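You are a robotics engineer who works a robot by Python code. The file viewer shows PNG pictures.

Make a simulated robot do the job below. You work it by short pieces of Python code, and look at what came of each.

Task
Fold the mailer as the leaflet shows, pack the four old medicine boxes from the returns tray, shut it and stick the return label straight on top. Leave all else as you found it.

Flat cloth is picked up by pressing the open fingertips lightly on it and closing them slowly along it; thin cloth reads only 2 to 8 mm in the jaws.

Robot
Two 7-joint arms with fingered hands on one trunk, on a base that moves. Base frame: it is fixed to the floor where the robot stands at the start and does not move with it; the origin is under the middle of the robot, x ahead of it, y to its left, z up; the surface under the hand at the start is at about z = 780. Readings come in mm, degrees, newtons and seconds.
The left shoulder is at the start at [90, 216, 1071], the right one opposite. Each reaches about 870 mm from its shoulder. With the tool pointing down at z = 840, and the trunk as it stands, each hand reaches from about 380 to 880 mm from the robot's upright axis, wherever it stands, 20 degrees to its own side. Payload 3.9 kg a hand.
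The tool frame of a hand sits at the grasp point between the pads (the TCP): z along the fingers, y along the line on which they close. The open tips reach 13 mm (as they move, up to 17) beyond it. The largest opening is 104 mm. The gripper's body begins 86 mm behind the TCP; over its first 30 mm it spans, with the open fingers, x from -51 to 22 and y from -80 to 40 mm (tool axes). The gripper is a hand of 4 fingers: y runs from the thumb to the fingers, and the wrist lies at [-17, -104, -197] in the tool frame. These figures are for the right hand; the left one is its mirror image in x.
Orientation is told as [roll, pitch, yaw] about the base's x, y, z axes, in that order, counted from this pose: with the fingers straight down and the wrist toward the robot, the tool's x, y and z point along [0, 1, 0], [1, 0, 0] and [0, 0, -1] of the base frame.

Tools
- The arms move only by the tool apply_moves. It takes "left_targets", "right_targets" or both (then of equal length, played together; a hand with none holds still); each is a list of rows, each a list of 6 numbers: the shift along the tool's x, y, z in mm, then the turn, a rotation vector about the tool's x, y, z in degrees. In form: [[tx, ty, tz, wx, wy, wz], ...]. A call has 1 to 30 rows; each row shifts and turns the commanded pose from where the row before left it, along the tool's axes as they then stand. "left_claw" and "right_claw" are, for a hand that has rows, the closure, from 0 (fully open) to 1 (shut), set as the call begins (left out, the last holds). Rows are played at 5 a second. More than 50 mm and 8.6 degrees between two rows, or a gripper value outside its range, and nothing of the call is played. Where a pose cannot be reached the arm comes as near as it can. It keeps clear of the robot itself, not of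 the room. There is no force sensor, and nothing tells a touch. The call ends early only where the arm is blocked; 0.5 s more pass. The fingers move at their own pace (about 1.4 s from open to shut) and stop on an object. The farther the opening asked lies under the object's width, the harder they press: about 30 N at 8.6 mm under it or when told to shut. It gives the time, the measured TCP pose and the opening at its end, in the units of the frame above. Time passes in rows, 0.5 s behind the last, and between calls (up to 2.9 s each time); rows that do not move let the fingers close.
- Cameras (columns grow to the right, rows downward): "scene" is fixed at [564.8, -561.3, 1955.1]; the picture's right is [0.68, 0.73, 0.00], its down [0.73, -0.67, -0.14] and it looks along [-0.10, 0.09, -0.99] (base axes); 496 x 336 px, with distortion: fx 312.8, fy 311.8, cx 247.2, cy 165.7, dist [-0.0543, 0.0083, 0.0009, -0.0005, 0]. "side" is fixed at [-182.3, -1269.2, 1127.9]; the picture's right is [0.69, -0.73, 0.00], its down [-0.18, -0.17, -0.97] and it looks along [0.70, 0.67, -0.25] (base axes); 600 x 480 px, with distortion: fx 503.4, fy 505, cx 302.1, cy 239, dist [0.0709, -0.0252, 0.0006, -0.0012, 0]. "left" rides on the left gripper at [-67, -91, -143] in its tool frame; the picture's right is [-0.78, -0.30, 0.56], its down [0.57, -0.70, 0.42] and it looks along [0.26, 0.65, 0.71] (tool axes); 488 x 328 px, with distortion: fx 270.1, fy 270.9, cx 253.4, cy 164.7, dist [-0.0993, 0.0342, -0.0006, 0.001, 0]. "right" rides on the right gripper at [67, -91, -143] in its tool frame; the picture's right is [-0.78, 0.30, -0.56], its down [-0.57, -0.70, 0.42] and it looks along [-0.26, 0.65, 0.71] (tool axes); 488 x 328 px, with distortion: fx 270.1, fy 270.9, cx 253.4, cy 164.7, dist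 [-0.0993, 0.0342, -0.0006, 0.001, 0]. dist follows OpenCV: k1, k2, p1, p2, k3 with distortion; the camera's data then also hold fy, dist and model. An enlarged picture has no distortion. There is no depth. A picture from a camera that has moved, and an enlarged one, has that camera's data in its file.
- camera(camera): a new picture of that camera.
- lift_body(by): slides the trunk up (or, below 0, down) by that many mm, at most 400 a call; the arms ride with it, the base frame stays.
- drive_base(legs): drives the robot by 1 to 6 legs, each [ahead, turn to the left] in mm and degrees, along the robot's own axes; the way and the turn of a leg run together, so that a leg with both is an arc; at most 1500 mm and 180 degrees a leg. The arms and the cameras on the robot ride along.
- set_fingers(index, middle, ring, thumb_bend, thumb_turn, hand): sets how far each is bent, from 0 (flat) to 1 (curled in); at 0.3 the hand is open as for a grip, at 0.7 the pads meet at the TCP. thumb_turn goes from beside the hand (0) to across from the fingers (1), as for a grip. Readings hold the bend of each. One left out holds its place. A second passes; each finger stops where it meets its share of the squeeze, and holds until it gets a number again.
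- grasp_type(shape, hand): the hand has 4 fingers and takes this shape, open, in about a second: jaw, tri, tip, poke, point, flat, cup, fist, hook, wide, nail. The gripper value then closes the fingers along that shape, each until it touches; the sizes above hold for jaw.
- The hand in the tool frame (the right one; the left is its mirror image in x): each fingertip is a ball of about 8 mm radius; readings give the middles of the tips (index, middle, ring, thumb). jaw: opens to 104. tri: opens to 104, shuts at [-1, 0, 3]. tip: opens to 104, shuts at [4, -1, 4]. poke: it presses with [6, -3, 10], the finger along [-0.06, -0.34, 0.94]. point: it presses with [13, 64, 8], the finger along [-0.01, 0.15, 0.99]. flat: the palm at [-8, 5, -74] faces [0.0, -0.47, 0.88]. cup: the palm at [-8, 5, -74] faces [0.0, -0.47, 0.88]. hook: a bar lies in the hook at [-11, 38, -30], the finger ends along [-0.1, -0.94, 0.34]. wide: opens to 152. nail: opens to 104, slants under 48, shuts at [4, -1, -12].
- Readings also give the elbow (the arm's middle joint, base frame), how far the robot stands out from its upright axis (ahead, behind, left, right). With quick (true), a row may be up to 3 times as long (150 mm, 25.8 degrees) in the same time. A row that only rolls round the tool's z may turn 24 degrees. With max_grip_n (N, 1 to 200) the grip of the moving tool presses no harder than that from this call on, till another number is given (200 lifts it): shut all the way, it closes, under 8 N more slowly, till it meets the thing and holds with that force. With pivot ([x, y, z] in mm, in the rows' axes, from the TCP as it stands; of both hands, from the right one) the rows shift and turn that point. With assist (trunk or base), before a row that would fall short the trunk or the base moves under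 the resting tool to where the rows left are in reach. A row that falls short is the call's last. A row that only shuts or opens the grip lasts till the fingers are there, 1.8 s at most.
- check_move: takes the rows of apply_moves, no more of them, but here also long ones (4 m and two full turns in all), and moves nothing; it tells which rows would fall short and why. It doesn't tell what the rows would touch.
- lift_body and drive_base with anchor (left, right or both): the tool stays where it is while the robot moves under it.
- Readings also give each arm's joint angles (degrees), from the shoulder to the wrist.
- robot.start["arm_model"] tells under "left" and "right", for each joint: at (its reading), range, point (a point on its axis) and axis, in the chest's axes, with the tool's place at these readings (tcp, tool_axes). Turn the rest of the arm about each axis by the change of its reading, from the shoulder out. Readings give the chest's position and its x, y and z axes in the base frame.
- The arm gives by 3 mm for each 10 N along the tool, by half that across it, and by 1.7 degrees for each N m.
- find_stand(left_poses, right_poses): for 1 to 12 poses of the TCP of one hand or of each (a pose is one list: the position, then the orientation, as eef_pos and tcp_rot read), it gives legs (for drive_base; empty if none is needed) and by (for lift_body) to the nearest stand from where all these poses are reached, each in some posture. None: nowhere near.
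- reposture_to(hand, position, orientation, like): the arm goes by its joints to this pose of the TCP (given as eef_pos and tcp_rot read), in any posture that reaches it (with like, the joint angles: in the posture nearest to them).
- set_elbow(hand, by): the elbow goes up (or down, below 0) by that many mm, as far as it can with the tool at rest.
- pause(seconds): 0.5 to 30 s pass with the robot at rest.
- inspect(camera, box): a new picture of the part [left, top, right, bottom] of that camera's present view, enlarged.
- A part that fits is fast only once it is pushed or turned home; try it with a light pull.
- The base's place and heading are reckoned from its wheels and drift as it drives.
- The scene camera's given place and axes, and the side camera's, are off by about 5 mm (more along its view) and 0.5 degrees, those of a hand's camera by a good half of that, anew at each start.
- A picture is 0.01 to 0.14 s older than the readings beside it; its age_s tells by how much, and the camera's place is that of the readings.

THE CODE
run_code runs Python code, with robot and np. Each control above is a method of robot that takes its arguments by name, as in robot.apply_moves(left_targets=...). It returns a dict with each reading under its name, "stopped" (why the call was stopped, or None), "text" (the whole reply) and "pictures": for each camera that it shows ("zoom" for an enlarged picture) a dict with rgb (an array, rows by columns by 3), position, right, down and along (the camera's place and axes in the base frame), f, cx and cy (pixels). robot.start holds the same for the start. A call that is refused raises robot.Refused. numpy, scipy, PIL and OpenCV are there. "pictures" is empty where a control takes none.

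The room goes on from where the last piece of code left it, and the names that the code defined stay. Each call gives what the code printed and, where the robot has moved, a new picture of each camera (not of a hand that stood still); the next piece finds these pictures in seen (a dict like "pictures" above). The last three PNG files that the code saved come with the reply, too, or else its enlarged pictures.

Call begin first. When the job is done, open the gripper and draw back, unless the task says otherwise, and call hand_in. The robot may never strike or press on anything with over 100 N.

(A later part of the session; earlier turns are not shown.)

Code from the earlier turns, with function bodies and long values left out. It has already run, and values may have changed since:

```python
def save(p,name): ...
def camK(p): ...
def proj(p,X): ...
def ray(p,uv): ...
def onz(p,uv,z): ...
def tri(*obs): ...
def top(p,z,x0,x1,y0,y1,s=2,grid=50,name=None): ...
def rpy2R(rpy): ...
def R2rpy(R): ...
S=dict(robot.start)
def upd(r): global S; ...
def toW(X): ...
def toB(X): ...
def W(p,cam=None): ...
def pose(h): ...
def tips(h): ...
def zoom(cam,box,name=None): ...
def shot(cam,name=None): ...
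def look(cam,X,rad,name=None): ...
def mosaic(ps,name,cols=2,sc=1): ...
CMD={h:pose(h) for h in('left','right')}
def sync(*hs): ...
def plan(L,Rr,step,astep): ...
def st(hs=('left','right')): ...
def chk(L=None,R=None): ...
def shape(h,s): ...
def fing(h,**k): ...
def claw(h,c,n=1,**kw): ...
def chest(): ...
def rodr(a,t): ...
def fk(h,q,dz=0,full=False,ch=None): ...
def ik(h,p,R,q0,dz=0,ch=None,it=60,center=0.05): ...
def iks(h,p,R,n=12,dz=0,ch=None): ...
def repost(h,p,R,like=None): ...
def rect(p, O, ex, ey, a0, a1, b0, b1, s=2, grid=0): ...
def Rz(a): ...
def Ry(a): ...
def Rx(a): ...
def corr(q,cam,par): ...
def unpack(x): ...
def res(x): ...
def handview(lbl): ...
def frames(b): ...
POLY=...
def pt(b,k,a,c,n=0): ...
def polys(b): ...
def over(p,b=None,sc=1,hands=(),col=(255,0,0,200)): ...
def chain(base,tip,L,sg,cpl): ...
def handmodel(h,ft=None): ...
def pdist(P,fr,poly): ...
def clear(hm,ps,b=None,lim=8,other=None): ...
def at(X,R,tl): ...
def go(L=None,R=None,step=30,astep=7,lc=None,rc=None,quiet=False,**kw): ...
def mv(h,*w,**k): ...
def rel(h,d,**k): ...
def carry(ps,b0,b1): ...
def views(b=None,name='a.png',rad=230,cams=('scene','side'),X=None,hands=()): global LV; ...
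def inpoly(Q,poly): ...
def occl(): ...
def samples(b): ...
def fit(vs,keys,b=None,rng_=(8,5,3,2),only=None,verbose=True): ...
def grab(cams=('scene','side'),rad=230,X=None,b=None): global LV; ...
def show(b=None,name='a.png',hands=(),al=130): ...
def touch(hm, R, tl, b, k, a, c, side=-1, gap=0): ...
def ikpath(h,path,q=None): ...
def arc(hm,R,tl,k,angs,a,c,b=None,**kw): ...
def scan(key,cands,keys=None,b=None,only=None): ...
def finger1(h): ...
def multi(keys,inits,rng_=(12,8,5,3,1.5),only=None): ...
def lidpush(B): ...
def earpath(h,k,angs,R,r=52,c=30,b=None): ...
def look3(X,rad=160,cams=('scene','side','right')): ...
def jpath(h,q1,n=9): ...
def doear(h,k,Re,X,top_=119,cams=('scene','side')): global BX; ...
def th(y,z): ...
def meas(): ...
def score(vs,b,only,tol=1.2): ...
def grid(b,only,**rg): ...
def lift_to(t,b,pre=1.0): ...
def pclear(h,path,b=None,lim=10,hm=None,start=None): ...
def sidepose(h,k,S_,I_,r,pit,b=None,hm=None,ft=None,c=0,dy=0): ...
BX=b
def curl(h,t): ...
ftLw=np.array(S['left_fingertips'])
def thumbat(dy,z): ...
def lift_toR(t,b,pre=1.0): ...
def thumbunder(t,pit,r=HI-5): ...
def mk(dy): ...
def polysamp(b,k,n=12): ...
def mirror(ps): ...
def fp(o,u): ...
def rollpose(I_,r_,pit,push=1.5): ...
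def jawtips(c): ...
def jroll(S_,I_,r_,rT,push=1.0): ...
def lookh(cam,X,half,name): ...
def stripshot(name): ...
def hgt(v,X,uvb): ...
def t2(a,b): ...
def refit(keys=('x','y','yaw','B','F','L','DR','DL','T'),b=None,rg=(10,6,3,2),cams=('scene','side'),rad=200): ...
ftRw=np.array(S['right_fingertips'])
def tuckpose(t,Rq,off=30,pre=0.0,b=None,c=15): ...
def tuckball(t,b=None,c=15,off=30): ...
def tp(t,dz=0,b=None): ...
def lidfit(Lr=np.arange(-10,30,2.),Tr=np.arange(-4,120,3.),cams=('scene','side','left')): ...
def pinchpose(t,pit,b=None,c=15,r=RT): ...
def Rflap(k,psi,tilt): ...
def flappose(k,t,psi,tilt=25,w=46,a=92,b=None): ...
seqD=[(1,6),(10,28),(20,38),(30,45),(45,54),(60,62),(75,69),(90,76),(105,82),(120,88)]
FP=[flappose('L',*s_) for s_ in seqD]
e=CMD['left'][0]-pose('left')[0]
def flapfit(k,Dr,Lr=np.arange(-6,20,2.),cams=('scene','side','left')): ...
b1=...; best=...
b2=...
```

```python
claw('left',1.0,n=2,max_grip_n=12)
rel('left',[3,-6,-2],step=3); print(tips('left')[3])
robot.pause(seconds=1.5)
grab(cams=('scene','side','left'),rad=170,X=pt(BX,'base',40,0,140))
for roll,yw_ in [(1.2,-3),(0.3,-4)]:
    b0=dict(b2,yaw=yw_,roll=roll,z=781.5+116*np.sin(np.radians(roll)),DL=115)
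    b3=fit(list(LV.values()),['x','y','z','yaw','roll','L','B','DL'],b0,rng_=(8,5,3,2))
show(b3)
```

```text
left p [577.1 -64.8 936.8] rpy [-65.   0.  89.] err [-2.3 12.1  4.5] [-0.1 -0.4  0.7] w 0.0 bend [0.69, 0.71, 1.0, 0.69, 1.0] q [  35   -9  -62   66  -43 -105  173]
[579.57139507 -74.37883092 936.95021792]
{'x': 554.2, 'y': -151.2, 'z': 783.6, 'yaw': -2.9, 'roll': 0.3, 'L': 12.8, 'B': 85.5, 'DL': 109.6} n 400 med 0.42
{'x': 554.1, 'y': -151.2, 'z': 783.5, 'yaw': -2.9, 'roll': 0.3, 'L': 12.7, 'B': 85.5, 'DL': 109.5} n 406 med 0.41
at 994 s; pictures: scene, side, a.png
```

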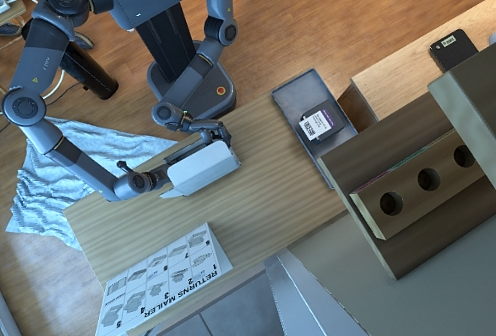

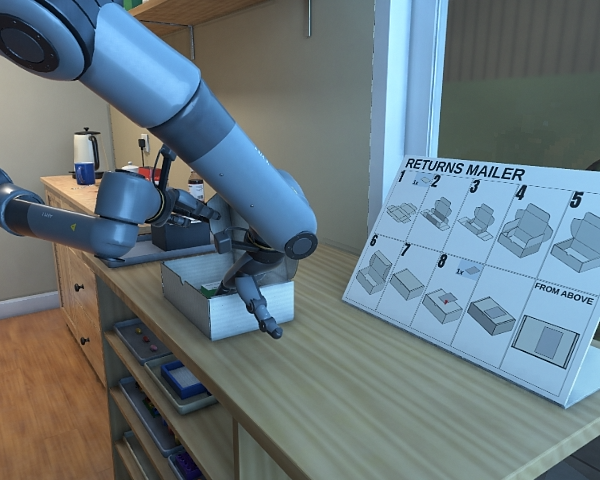

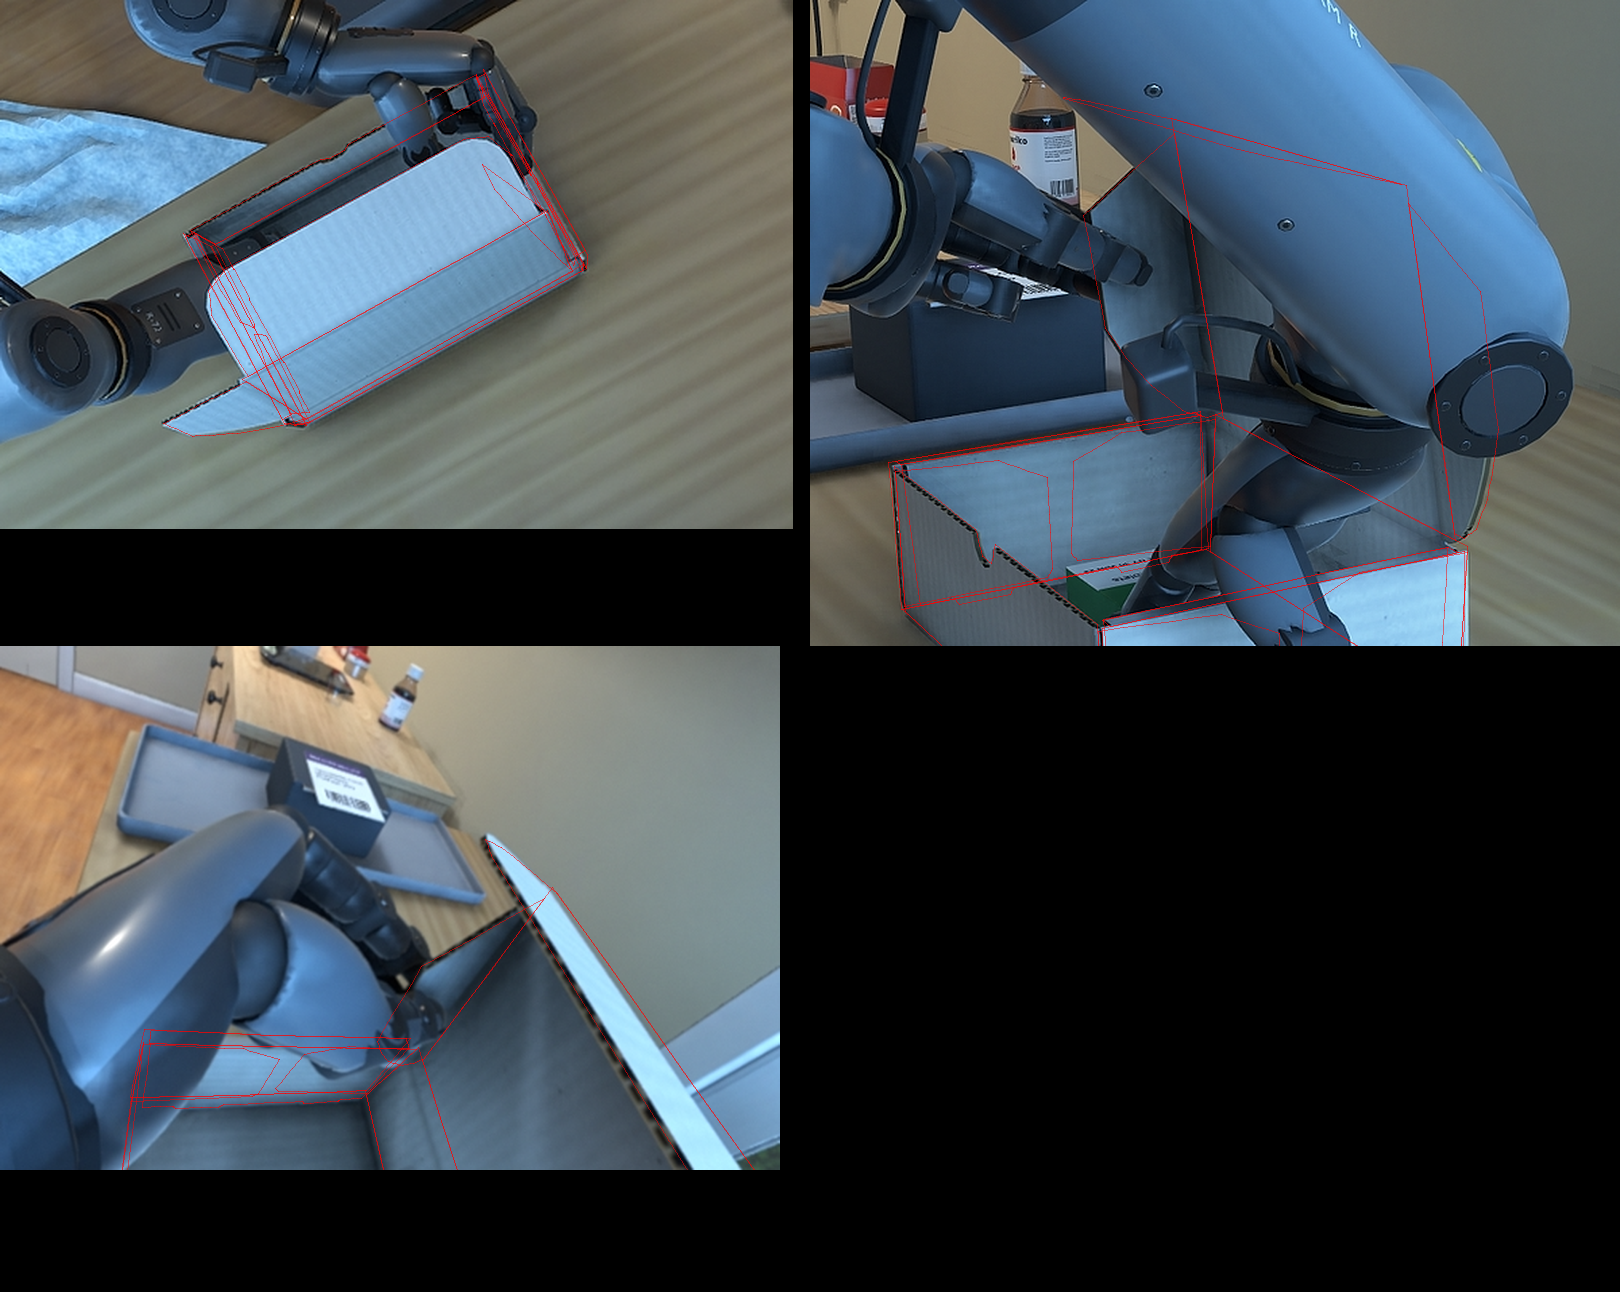

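```python
import inspect as _insp
print({k:round(float(v),1) for k,v in b3.items()})
print(pose('left'),CMD['left'][0]); print(pose('right')[0],CMD['right'][0])
print({k:np.round(v,1).tolist() for k,v in POLY.items() if k in('L','T','DL','DR','F')})
sync('left')
mv('left',FP[8][0],FP[7][0],(FP[7][0][0]*0.4+FP[6][0][0]*0.6,FP[6][0][1]),step=6,astep=3)
claw('left',0.7,3,max_grip_n=200)
print(S['left_opening'] if 'left_opening' in S else [k for k in S])
grab(cams=('scene','side','left'),rad=170,X=pt(BX,'base',40,0,140))
show(dict(b3,DL=78))
```

```text
{'x': 554.1, 'y': -151.2, 'z': 783.5, 'yaw': -2.9, 'roll': 0.3, 'pitch': 0.0, 'F': 90.0, 'B': 85.5, 'L': 12.7, 'T': 66.5, 'DL': 109.5, 'DR': 8.6, 'FL': 88.9, 'FR': 88.0, 'BL': 88.4, 'BR': 92.4, 'SL': 87.8, 'SR': 88.3, 'IL': 180.0, 'IR': 180.0}
(array([577.11350486, -64.84383169, 936.8       ]), array([[-0.41626237,  0.01396216,  0.90913734],
       [ 0.00422543,  0.999901  , -0.01342139],
       [-0.90923472, -0.00174533, -0.41628016]])) [579.41733228 -76.92222335 932.3068163 ]
[ 518.10736773 -302.98858972  795.1       ] [ 515.19807379 -300.75649852  784.66828965]
{'F': [[0.0, -112.5], [67.5, -112.5], [67.5, -11.0], [58.0, -5.0], [58.0, 5.0], [67.5, 11.0], [67.5, 112.5], [0.0, 112.5]], 'L': [[0.0, -103.6], [144.7, -103.6], [144.7, 103.6], [0.0, 103.6]], 'T': [[0, -100], [42, -100], [56, -94], [62, -80], [62, 80], [56, 94], [42, 100], [0, 100]], 'DL': [[0.0, 3.0], [10.0, 4.5], [24.0, 13.0], [40.0, 31.0], [51.0, 48.0], [60.0, 65.0], [60.0, 117.0], [0.0, 138.0]], 'DR': [[0.0, 3.0], [10.0, 4.5], [24.0, 13.0], [40.0, 31.0], [51.0, 48.0], [60.0, 65.0], [60.0, 117.0], [0.0, 138.0]]}
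left p [569.  -39.6 938.6] rpy [-65.   0.  70.] err [-1.3 -3.3 -2. ] [-0.1  0.1  0. ] w 0.0 bend [0.7, 0.71, 1.0, 0.69, 1.0] q [ 28  11 -66  92 -40 -92 163]
['stopped', 'text', 'time', 'left_eef_pos', 'left_tcp_rot', 'left_gripper_width', 'left_shape', 'left_bend', 'left_fingertips', 'left_joint angles', 'left_elbow', 'right_eef_pos', 'right_tcp_rot', 'right_gripper_width', 'right_shape', 'right_bend', 'right_fingertips', 'right_joint angles', 'right_elbow', 'trunk travel left (down, up)', 'robot x, y, heading', 'stands out', 'chest position', 'chest axes', 'pictures', 'arm_model', "right joints allow a turn about the tool's z of", "left joints allow a turn about the tool's z of"]
at 998 s; pictures: scene, left, side, a.png
```

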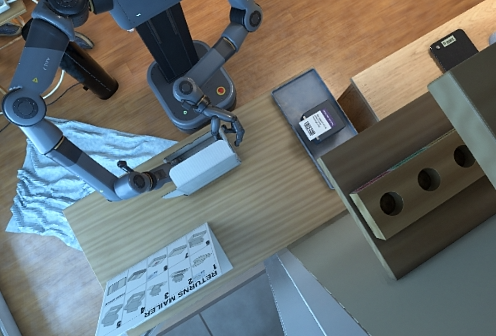

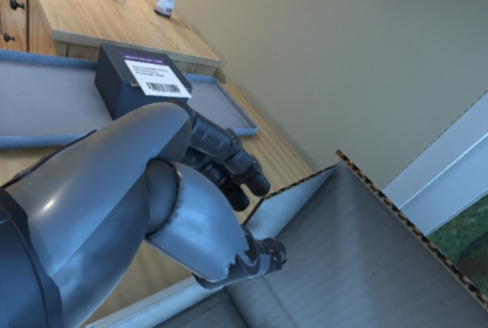

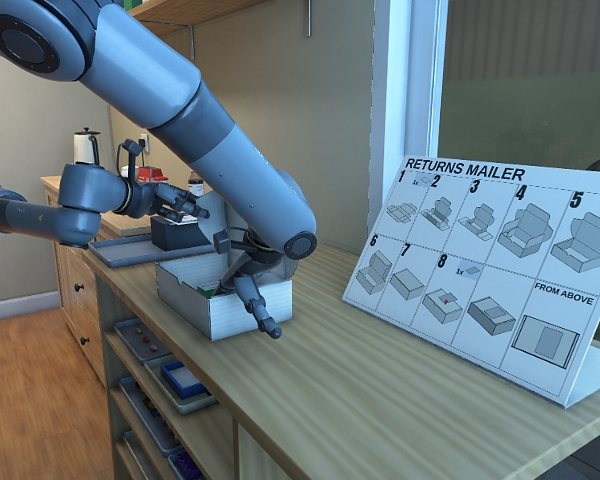

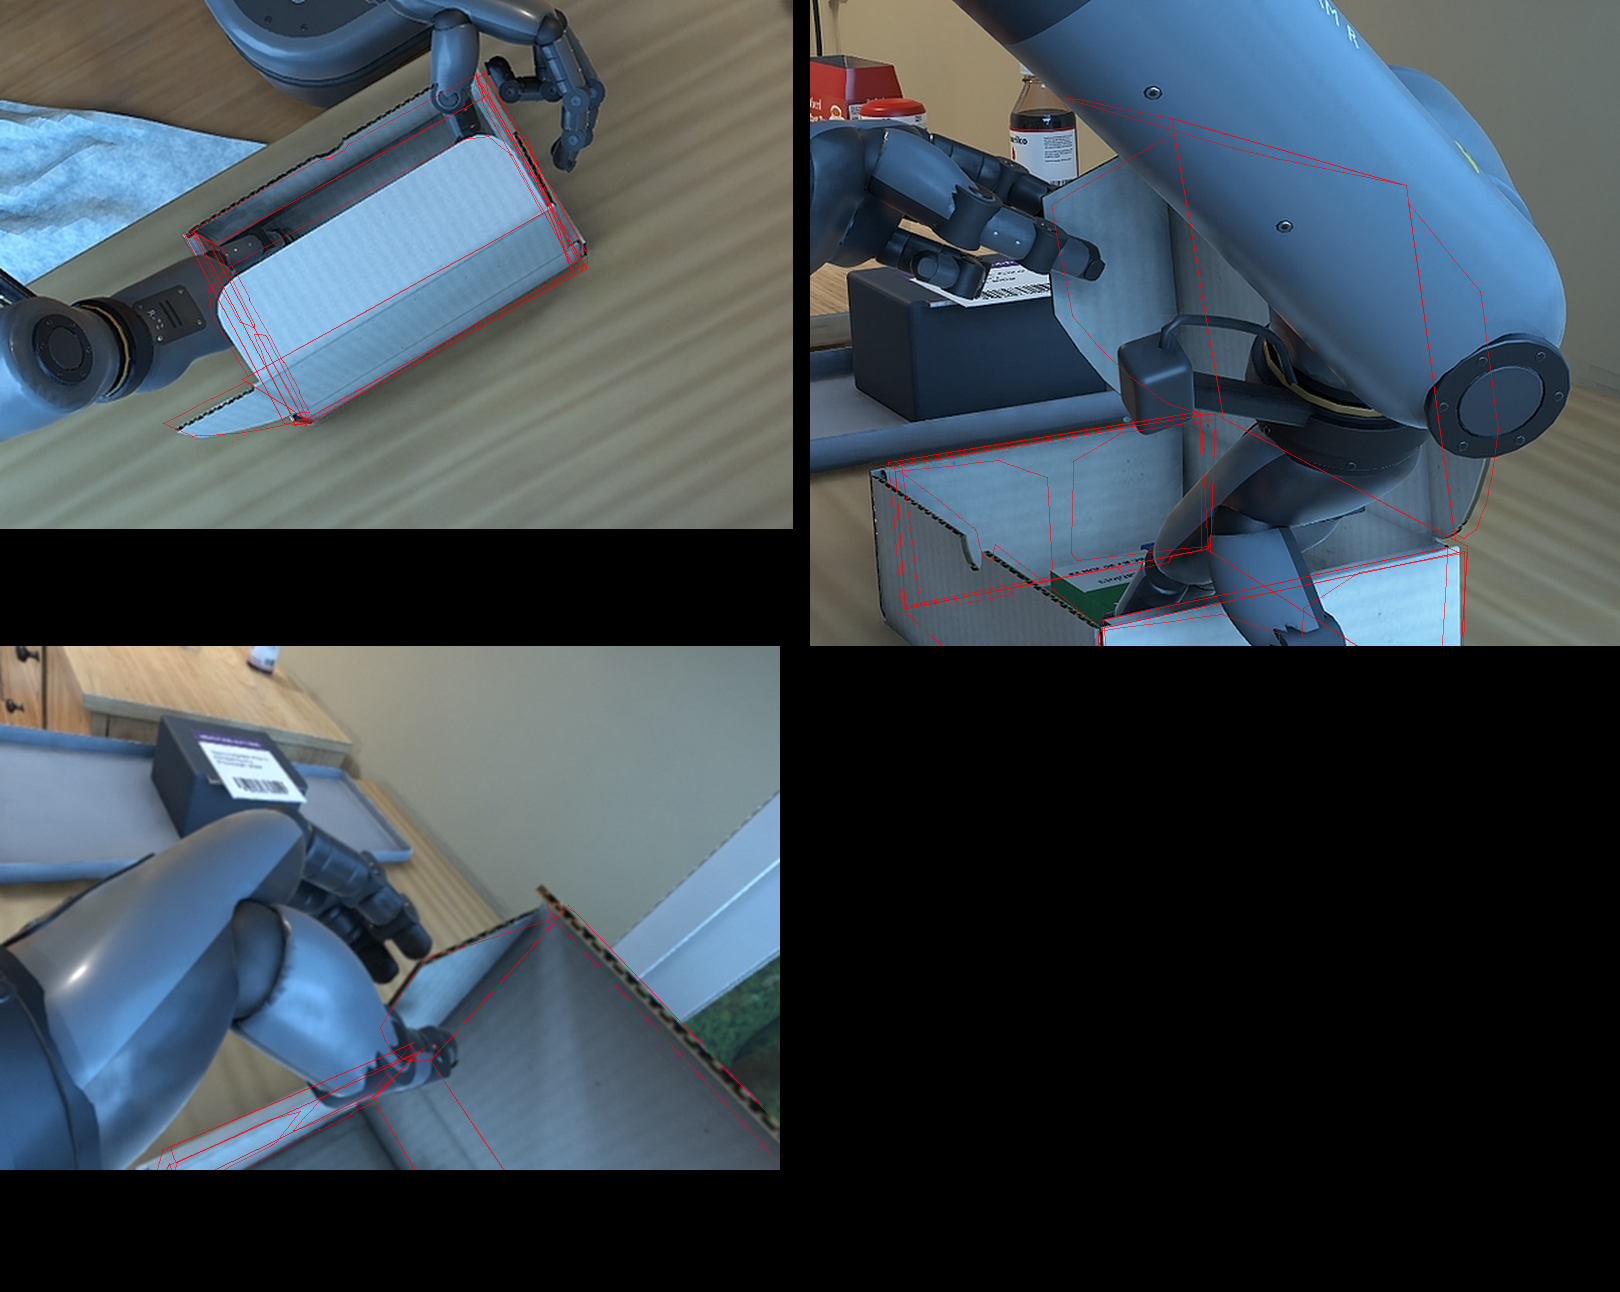

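```python
BX.update(dict(b3,roll=0,z=781.5,DL=80))
b1=grid(BX,('T','L','DL','DR'),L=np.arange(4,18,2.),DL=np.arange(66,100,2.))
b1=fit(list(LV.values()),['x','y','yaw','L','T','B','DL','DR'],b1,rng_=(4,3,2)); show(b1)
print(S['left_gripper_width'],tips('left').round(0))
```

```text
grid {'L': np.float64(12.0), 'DL': np.float64(80.0)} 15.2
{'x': 550.0, 'y': -149.3, 'yaw': -1.1, 'L': 7.4, 'T': 66.6, 'B': 87.3, 'DL': 83.3, 'DR': 9.5} n 406 med 0.6
30.7 [[584. -23. 946.]
 [575. -20. 930.]
 [508. -27. 937.]
 [562. -64. 939.]]
at 998 s; pictures: a.png
```

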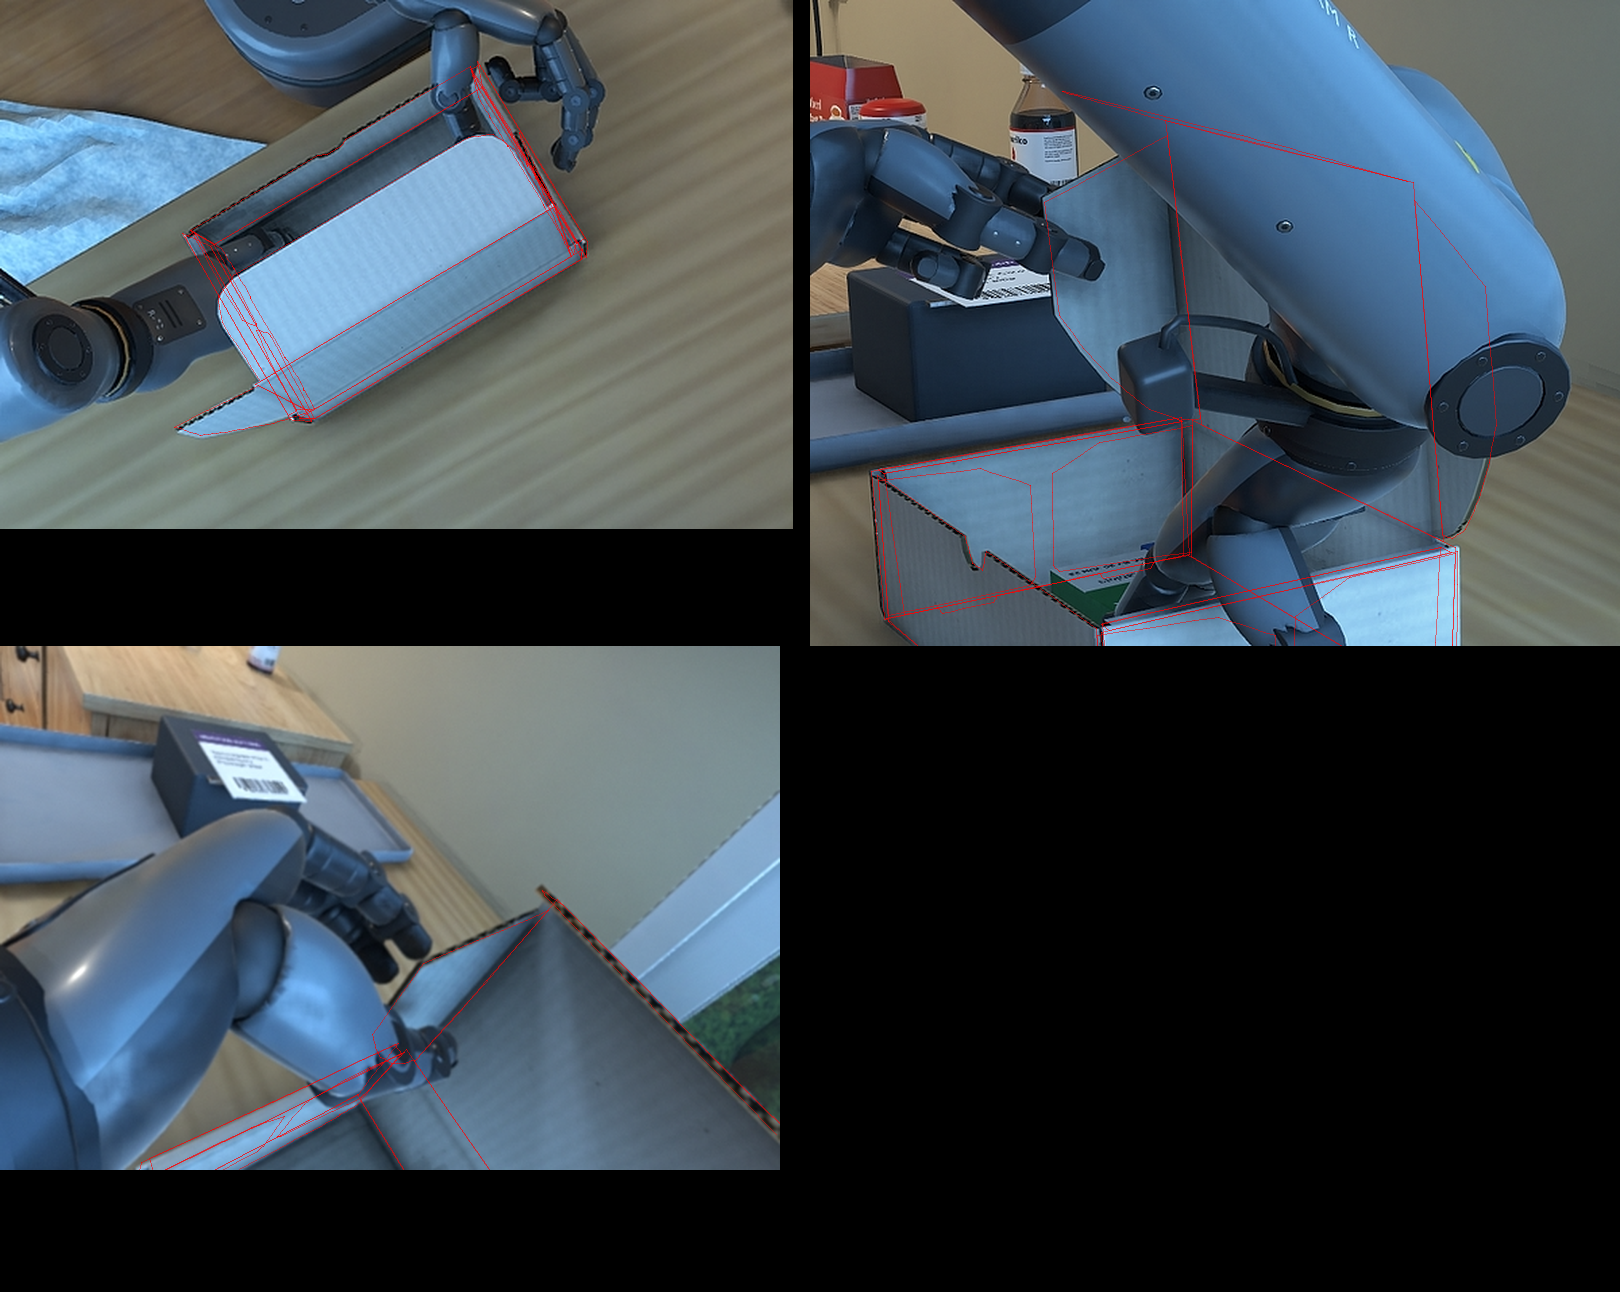

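```python
BX.update(b1)
sync('left'); p,R=CMD['left']
path=[(p-R[:,2]*45,R),(p-R[:,2]*60+np.array([0,60,20]),Rflap('L',45,25))]
print(pclear('left',path)); print(chk(L=path))
mv('left',*path,step=15,astep=5)
print(ftLw,ftRw)
hmLw=handmodel('left',ftLw)
for yaw in(-90,-80,-70,-60):
  for pit in (14,):
    for a in(-35,-42):
        R_=rpy2R([0,pit,yaw+BX['yaw']]); ps=at(pt(BX,'base',a,67,1.5+8),R_,ftLw[1])
        print(yaw,pit,a,ps[0].round(0),clear(hmLw,ps,BX,12))
```

```text
{}
every row is in reach
left fingertips at the last pose, as now bent (base frame): [[378.0, -382.0, 992.0], [373.0, -374.0, 973.0], [315.0, -339.0, 981.0], [336.0, -403.0, 984.0]]
left p [519.2  38.7 985.4] rpy [-65.   0.  44.] err [ 1.9  0.6 -1.1] [-0.1  0.   0.2] w 30.7 bend [0.58, 0.58, 0.95, 0.59, 1.0] q [ 15  43 -58 127 -32 -66 151]
[[-14.8  81.6 -13.4]
 [ 10.4  81.6 -11.7]
 [ 36.5  79.3 -13.2]
 [  0.5 -82.1 -12.7]] [[ 14.6  81.8 -13.8]
 [-11.2  84.3 -12.6]
 [-36.7  84.1 -17. ]
 [  0.3 -83.9 -14.3]]
-90 14 -35 [507.   1. 799.] {'base': ('midT', -0.0), 'F': ('idx2', 4.5), 'UL': ('palm', 9.7), 'IL': ('idx1', 10.1), 'table': ('midT', 3.0)}
-90 14 -42 [500.   1. 799.] {'base': ('midT', -0.0), 'F': ('idx2', -2.5), 'UL': ('palm', 9.7), 'IL': ('idx1', 10.1), 'table': ('midT', 3.0)}
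-80 14 -35 [493.  -2. 799.] {'base': ('midT', -0.0), 'F': ('idxT', 5.1), 'SL': ('palm', 11.9), 'UL': ('rng1', 8.2), 'IL': ('rng1', 8.2), 'table': ('midT', 3.0)}
-80 14 -42 [486.  -2. 799.] {'base': ('midT', -0.0), 'F': ('idxT', -1.9), 'SL': ('palm', 11.9), 'UL': ('rng1', 8.2), 'IL': ('rng1', 8.2), 'table': ('midT', 3.0)}
-70 14 -35 [480.  -7. 799.] {'base': ('midT', -0.0), 'F': ('idx1', 3.8), 'SL': ('palm', 11.2), 'UL': ('rng1', 6.9), 'IL': ('rng1', 6.6), 'table': ('midT', 3.0)}
-70 14 -42 [473.  -7. 799.] {'base': ('midT', -0.0), 'F': ('idx1', -3.0), 'FL': ('rng1', 12.0), 'SL': ('palm', 11.2), 'UL': ('rng1', 6.9), 'IL': ('rng1', 6.6), 'table': ('midT', 3.0)}
-60 14 -35 [468. -15. 799.] {'base': ('midT', -0.0), 'F': ('idx1', 2.5), 'FL': ('rng1', 11.0), 'SL': ('palm', 10.9), 'UL': ('rng1', 6.1), 'IL': ('rng1', 5.7), 'table': ('midT', 3.0)}
-60 14 -42 [461. -15. 799.] {'base': ('midT', -0.0), 'F': ('idx1', -4.1), 'FL': ('rng1', 10.6), 'SL': ('palm', 10.9), 'UL': ('rng1', 6.1), 'IL': ('rng1', 5.7), 'table': ('midT', 3.0)}
at 1001 s; pictures: scene, left, side
```

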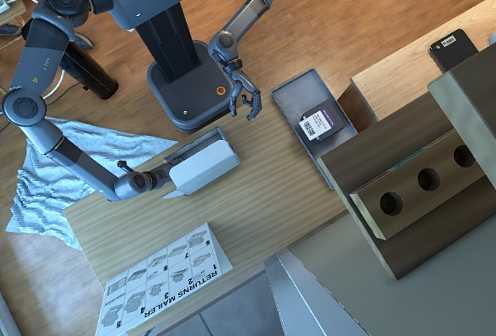

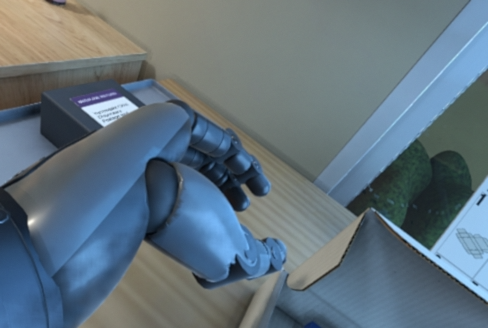

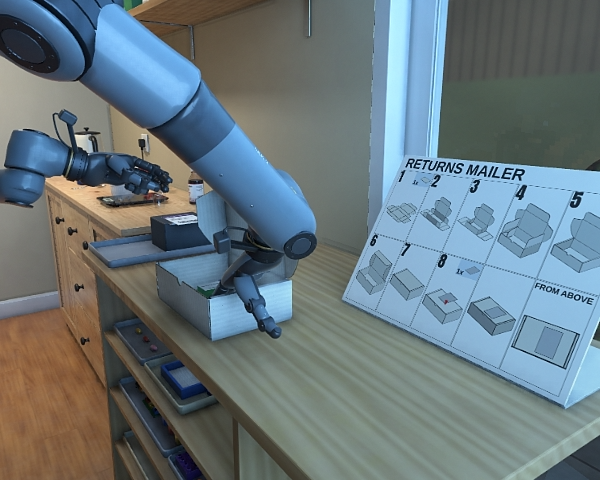

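```python
p,R=pose('right')
print(tips('right').round(0), R2rpy(R))
path=[(p+np.array([0,0,12]),R),(p+np.array([-10,0,60]),R),(p+np.array([-30,-10,110]),R),(p+np.array([-45,-60,150]),R)]
print(pclear('right',path,start=(p,R))); print(chk(R=path))
RLh=rpy2R([0,14,-85+BX['yaw']]); pLh=at(pt(BX,'base',-30,67,1.5+8),RLh,ftLw[1])[0]
pathL=[(np.array([470,60,985.]),rpy2R([-30,10,-10])),(pLh+np.array([-30,25,140]),rpy2R([0,14,-60])),(pLh+np.array([-20,0,95]),RLh)]
print(pclear('left',pathL,hm=hmLw)); print(chk(L=pathL))
print(pclear('left',[(pLh+np.array([0,0,50]),RLh),(pLh,RLh)],hm=hmLw,start=pathL[-1],lim=20))
```

```text
[[ 501. -216.  792.]
 [ 528. -215.  792.]
 [ 553. -214.  796.]
 [ 518. -379.  826.]] [-0.6 11.4 90.7]
{'base': (0, ('midT', 6.6)), 'UR': (0, ('idx1', 9.2)), 'IR': (0, ('idx1', 9.2)), 'table': (0, ('midT', 9.6)), 'stack': (0, ('mid2', 6.2)), 'F': (1, ('idxT', 7.8))}
every row is in reach
right fingertips at the last pose, as now bent (base frame): [[231.0, -687.0, 943.0], [256.0, -690.0, 942.0], [282.0, -694.0, 946.0], [215.0, -850.0, 976.0]]
{'DL': (1, ('rng2', 5.4))}
every row is in reach
left fingertips at the last pose, as now bent (base frame): [[303.0, -439.0, 884.0], [323.0, -442.0, 884.0], [344.0, -429.0, 947.0], [318.0, -395.0, 896.0]]
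{'F': (0, ('idxT', 5.7)), 'DL': (0, ('palm', 6.4)), 'stack': (1, ('mid2', 5.5)), 'base': (1, ('midT', -0.0)), 'UL': (1, ('rng1', 9.2)), 'IL': (1, ('rng1', 9.1)), 'table': (1, ('midT', 3.0)), 'FL': (1, ('idx1', 15.7)), 'SL': (1, ('palm', 12.5))}
at 1001 s; pictures: scene, side
```

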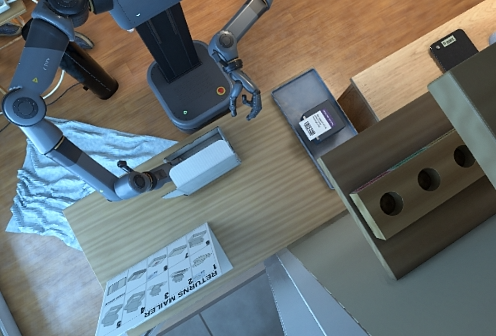

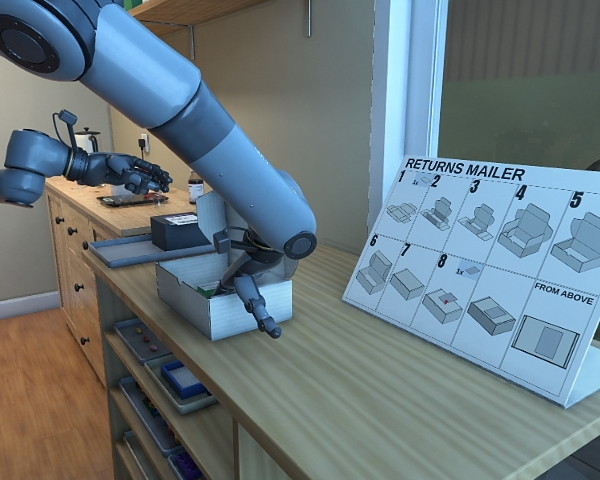

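```python
mv('right',*path,step=15,astep=5)
shape('left','wide')
pathL=[(np.array([460,70,985.]),rpy2R([-30,10,-10])),(pLh+np.array([-45,35,140]),rpy2R([0,14,-60])),(pLh+np.array([-25,0,100]),RLh)]
print(pclear('left',pathL,lim=15))
mv('left',*pathL,step=25,astep=7)
b1=refit(('x','y','yaw','B','F','L','DR','DL','T'),rg=(5,3,2)); show(b1)
```

```text
right p [ 472.6 -362.7  947.5] rpy [-0. 11. 91.] err [-0.4 -2.8  2.3] [0.1 0.3 0. ] w 150.8 bend [0.14, 0.16, 0.12, 0.0, 0.96] q [  78   96 -104   92  -46   62   82]
{}
left p [ 4.821e+02 -1.000e-01  8.986e+02] rpy [ -0.  14. -86.] err [ 1.8  0.5 -0.8] [ 0.4  0.1 -0.3] w 151.2 bend [0.13, 0.16, 0.12, 0.0, 0.96] q [ 71  48 -79 111  82 -57 -10]
{'x': 549.0, 'y': -150.0, 'yaw': -0.5, 'B': 88.5, 'F': 90.3, 'L': 5.3, 'DR': 9.2, 'DL': 83.7, 'T': 64.0} n 512 med 0.43
at 1011 s; pictures: scene, right, left, side, a.png
```

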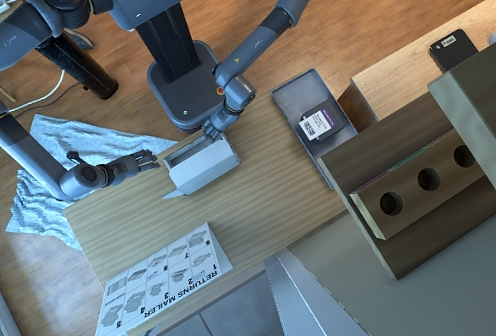

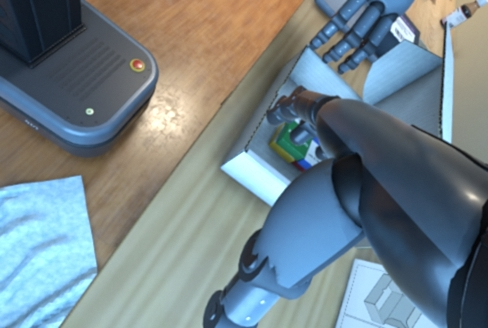

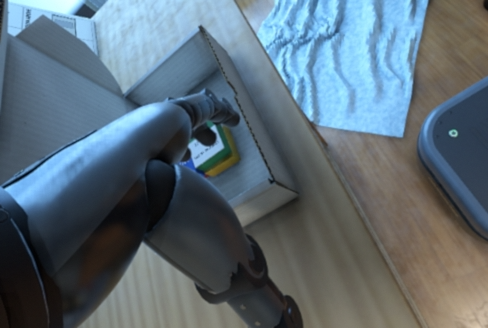

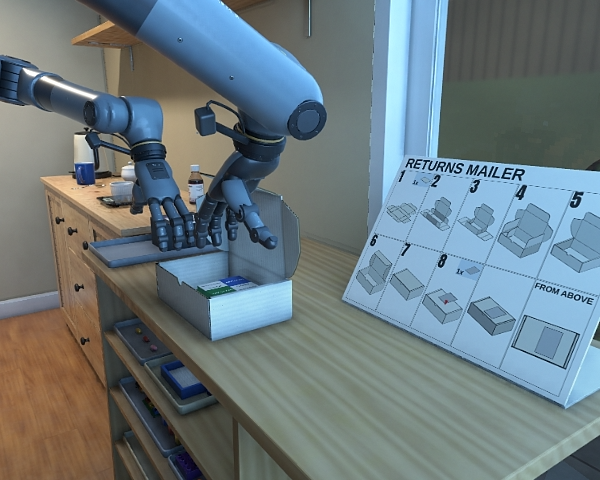

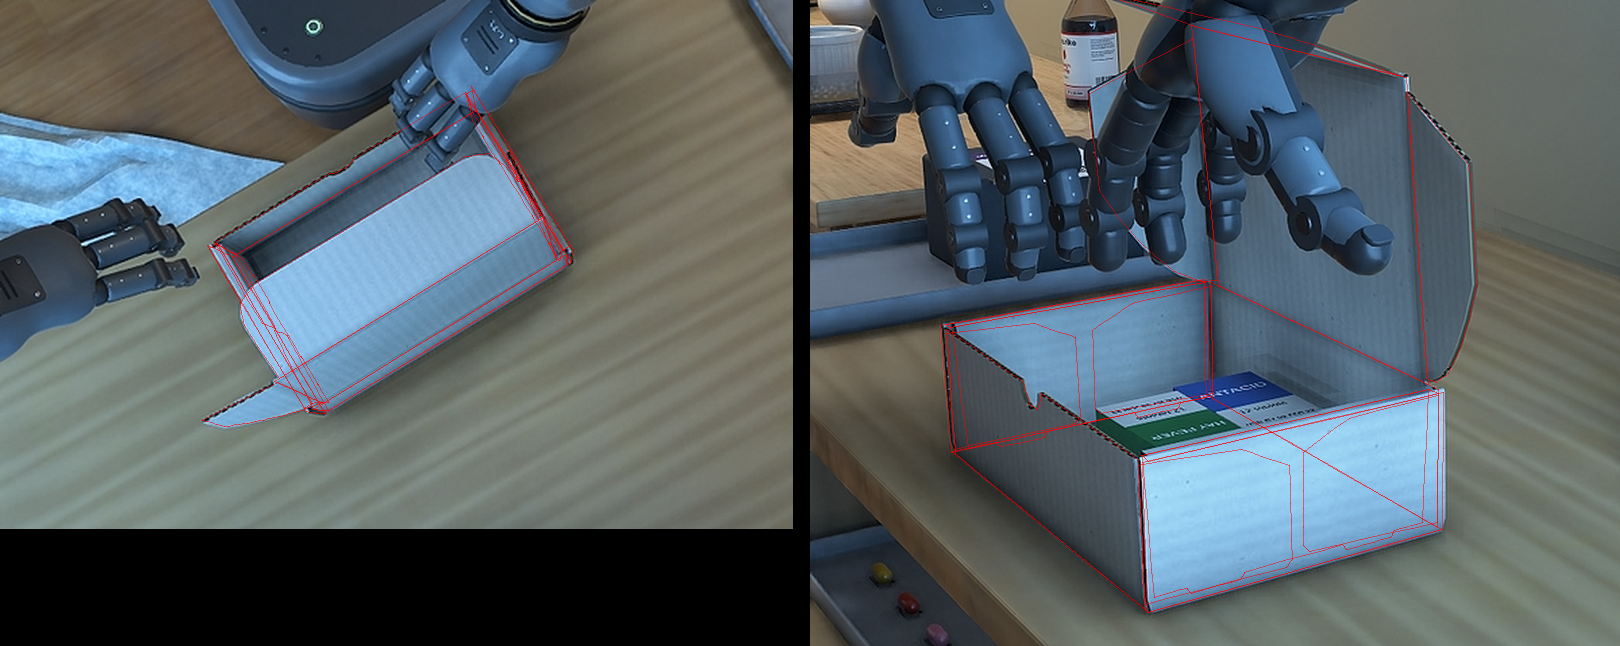

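```python
BX.update(b1)
sync('left','right')
RLh=rpy2R([0,14,-85+BX['yaw']]); pLh=at(pt(BX,'base',-31,68,1.5+8),RLh,S['left_fingertips'][1])[0]
pathL=[(pLh+np.array([-5,0,80]),RLh),(pLh+np.array([-2,0,45]),RLh),(pLh+np.array([0,0,8]),RLh)]
print(pclear('left',pathL,lim=15))
mv('left',*pathL,step=15,astep=5)
print(tips('left').round(1))
shape('right','tri'); 
FPR=[flappose('R',t,psi) for t,psi in [(9,14)]+seqD[2:]]
for (ps,b) in FPR: print(b['DR'],ps[0].round(0),R2rpy(ps[1]).round(0),[(o[0].round(0).tolist(),round(o[1])) for o in iks('right',*ps)][:3])
```

```text
{'DL': (1, ('palm', 10.3)), 'F': (1, ('idxT', 4.7)), 'stack': (2, ('mid2', 5.9)), 'base': (2, ('midT', 8.0)), 'UL': (2, ('rng1', 12.7)), 'IL': (2, ('rng1', 12.6)), 'table': (2, ('midT', 11.0))}
left p [4.997e+02 5.000e-01 8.063e+02] rpy [ -0.  14. -86.] err [-1.1 -1.2 -0.4] [-0.2  0.3  0. ] w 151.2 bend [0.13, 0.16, 0.12, 0.0, 0.96] q [ 65  40 -84  99  78 -50 -15]
[[491.7 -84.8 800.2]
 [517.5 -83.  798.8]
 [544.2 -81.5 802.7]
 [493.7  78.4 839.7]]
9 [ 610. -303.  942.] [ 65.   0. -14.] [([38.0, 87.0, -75.0, 99.0, 52.0, 21.0, 100.0], 45), ([5.0, 27.0, 15.0, 100.0, 76.0, -58.0, 25.0], 44), ([2.0, 42.0, 5.0, 100.0, 87.0, -45.0, 28.0], 44)]
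20 [ 600. -300.  941.] [ 65.   0. -38.] [([-5.0, 64.0, -10.0, 99.0, -116.0, 10.0, -108.0], 45), ([35.0, 90.0, -73.0, 100.0, -71.0, -22.0, -124.0], 44), ([-9.0, 39.0, -6.0, 114.0, 27.0, -27.0, 85.0], 30)]
30 [ 593. -296.  941.] [ 65.   0. -45.] [([48.0, 91.0, -92.0, 107.0, -52.0, -34.0, -139.0], 33), ([-10.0, 39.0, 6.0, 106.0, -135.0, 26.0, -111.0], 29), ([-11.0, 32.0, -6.0, 116.0, 10.0, -30.0, 96.0], 28)]
45 [ 583. -288.  940.] [ 65.   0. -54.] [([-12.0, 16.0, -5.0, 118.0, -6.0, -36.0, 97.0], 26), ([53.0, 89.0, -101.0, 115.0, -37.0, -49.0, -149.0], 23), ([106.0, -19.0, 146.0, 120.0, 2.0, -72.0, -41.0], 1)]
60 [ 575. -278.  940.] [ 65.   0. -62.] [([-14.0, 7.0, -8.0, 118.0, -24.0, -38.0, 105.0], 26), ([57.0, 85.0, -105.0, 120.0, -27.0, -63.0, -153.0], 19)]
75 [ 571. -267.  939.] [ 65.   0. -69.] [([-14.0, 4.0, -11.0, 116.0, -39.0, -42.0, 117.0], 27), ([61.0, 80.0, -109.0, 122.0, -19.0, -75.0, -154.0], 18)]
90 [ 569. -255.  939.] [ 65.   0. -76.] [([-13.0, 2.0, -15.0, 114.0, -51.0, -48.0, 128.0], 25), ([-11.0, 16.0, -4.0, 127.0, 153.0, 57.0, -64.0], 11), ([102.0, 55.0, -133.0, 120.0, -162.0, 84.0, 38.0], 2)]
105 [ 571. -242.  939.] [ 65.  -0. -82.] [([70.0, 67.0, -114.0, 123.0, -2.0, -95.0, -149.0], 20), ([-10.0, 7.0, -7.0, 127.0, 141.0, 61.0, -63.0], 17), ([104.0, 46.0, -133.0, 116.0, -150.0, 87.0, 42.0], 14)]
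120 [ 575. -231.  940.] [ 65.  -0. -88.] [([-6.0, 0.0, -21.0, 106.0, -64.0, -64.0, 141.0], 23), ([-7.0, 3.0, -11.0, 124.0, 131.0, 67.0, -59.0], 20), ([105.0, 41.0, -131.0, 111.0, -141.0, 89.0, 43.0], 16)]
at 1014 s; pictures: scene, right, left, side
```

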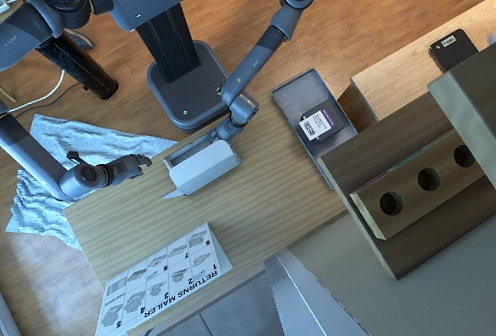

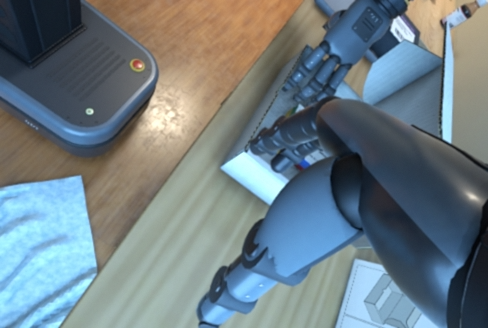

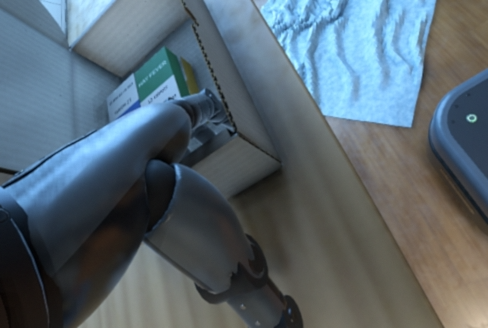

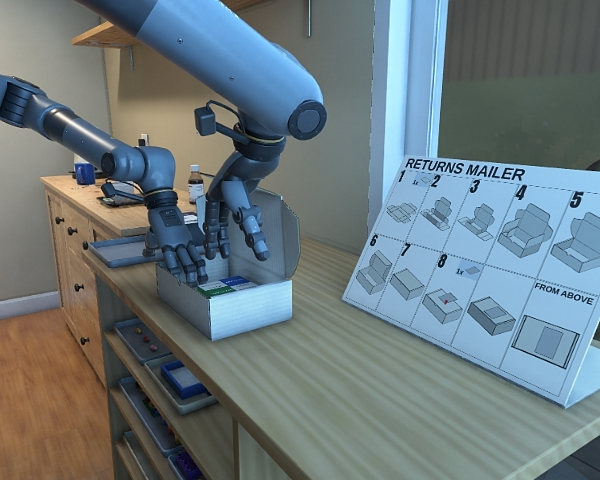

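```python
rel('left',[0,0,-18],step=6)
print(tips('left').round(1))
mv('right',(np.array([420,-470,1060.]),CMD['right'][1]),step=30)
R0=Rflap('R',12,25); P0=np.array([500,-430,1060.])
so=iks('right',P0,R0,20)
for o in so: print(o[0].round(0),round(o[1]),np.round(o[2]))
```

```text
left p [ 5.011e+02 -5.000e-01  7.933e+02] rpy [  0.  12. -85.] err [ 0.2 -2.3  4.6] [-2.1 -0.4  0.1] w 151.2 bend [0.13, 0.16, 0.12, 0.0, 0.96] q [ 63  40 -84  98  77 -47 -16]
[[493.2 -86.  789.8]
 [519.  -84.3 790.8]
 [545.7 -82.6 792.9]
 [494.5  78.4 824.1]]
right p [ 419.5 -468.6 1059.6] rpy [-0. 11. 91.] err [-0.5  1.4 -0.4] [ 0.  -0.1  0. ] w 100.2 bend [0.3, 0.3, 0.95, 0.15, 0.98] q [ 82 112 -97  88 -46  84  74]
[ -7.  44.  37. 106. 100. -73.  27.] 38 [  60. -436. 1015.]
[ 20. 117. -66. 103.  40.  47. 120.] 30 [  82. -491. 1321.]
[-43.  95.  11.  94.  10.  43. 141.] 23 [  39. -509. 1243.]
[ -17.  119.  -18.   88. -146.  -51.  -39.] 18 [ 106. -481. 1337.]
[-31.  83.  10.  90. -13.  45. 156.] 16 [  26. -508. 1185.]
at 1017 s; pictures: scene, right, left, side
```

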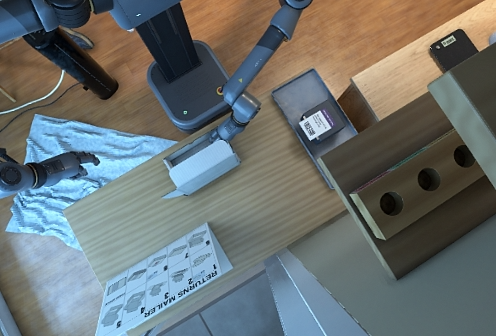

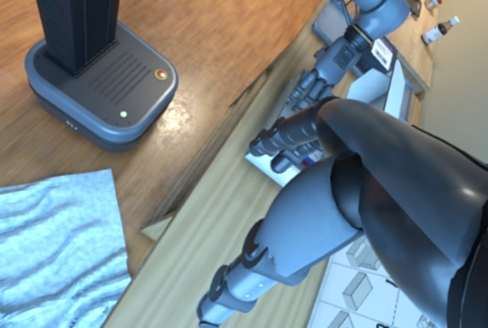

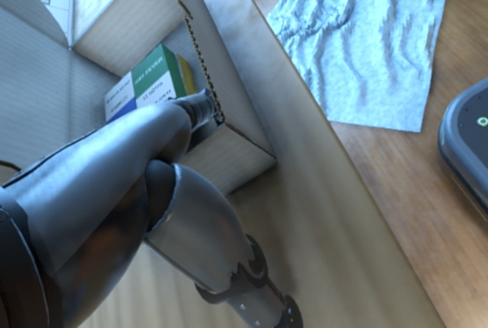

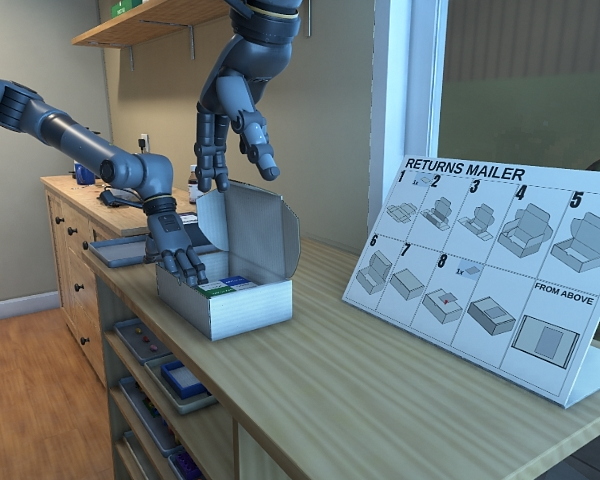

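```python
repost('right',P0,R0,like=[-7,44,37,106,100,-73,27])
b1=refit(('x','y','yaw','B','F','L','DR','DL','T'),rg=(4,3,2)); BX.update(b1)
claw('right',0.62,1,max_grip_n=200)
print(S['right_gripper_width'],S['right_fingertips'])
FPR=[flappose('R',t,psi) for t,psi in [(BX['DR'],14),(18,32),(28,42)]+seqD[4:]]
ps=FPR[0][0]
appr=[(ps[0]-ps[1][:,2]*80+np.array([0,0,10]),ps[1]),(ps[0]-ps[1][:,2]*35,ps[1])]
print(pclear('right',appr+[ps],lim=15)); print(chk(R=appr+[f[0] for f in FPR]))
for f in FPR: print(f[1]['DR'],clear(handmodel('right'),f[0],f[1],10,other=(handmodel('left'),pose('left'))))
```

```text
right p [ 501.4 -431.2 1058.9] rpy [0. 0. 0.] err [ 1.4 -1.2 -1.1] [ 0. -0.  0.] w 100.2 bend [0.3, 0.3, 0.95, 0.15, 0.98] q [-10  73  21 123  67 -75  25]
{'x': 549.2, 'y': -151.3, 'yaw': -0.4, 'B': 90.1, 'F': 90.3, 'L': 2.5, 'DR': 8.2, 'DL': 83.8, 'T': 64.6} n 562 med 0.42
39.5 [[9.0, 26.6, 4.6], [-11.6, 27.2, 4.6], [-29.9, -7.3, -54.4], [0.5, -30.1, 3.6]]
{}
every row is in reach
right fingertips at the last pose, as now bent (base frame): [[281.0, -876.0, 844.0], [270.0, -891.0, 839.0], [207.0, -864.0, 825.0], [266.0, -857.0, 792.0]]
8.173598572891526 {}
18 {}
28 {}
45 {}
60 {}
75 {}
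90 {}
105 {}
120 {}
at 1024 s; pictures: scene, right, left, side, 1597_zoom.png, 1599_zoom.png
```

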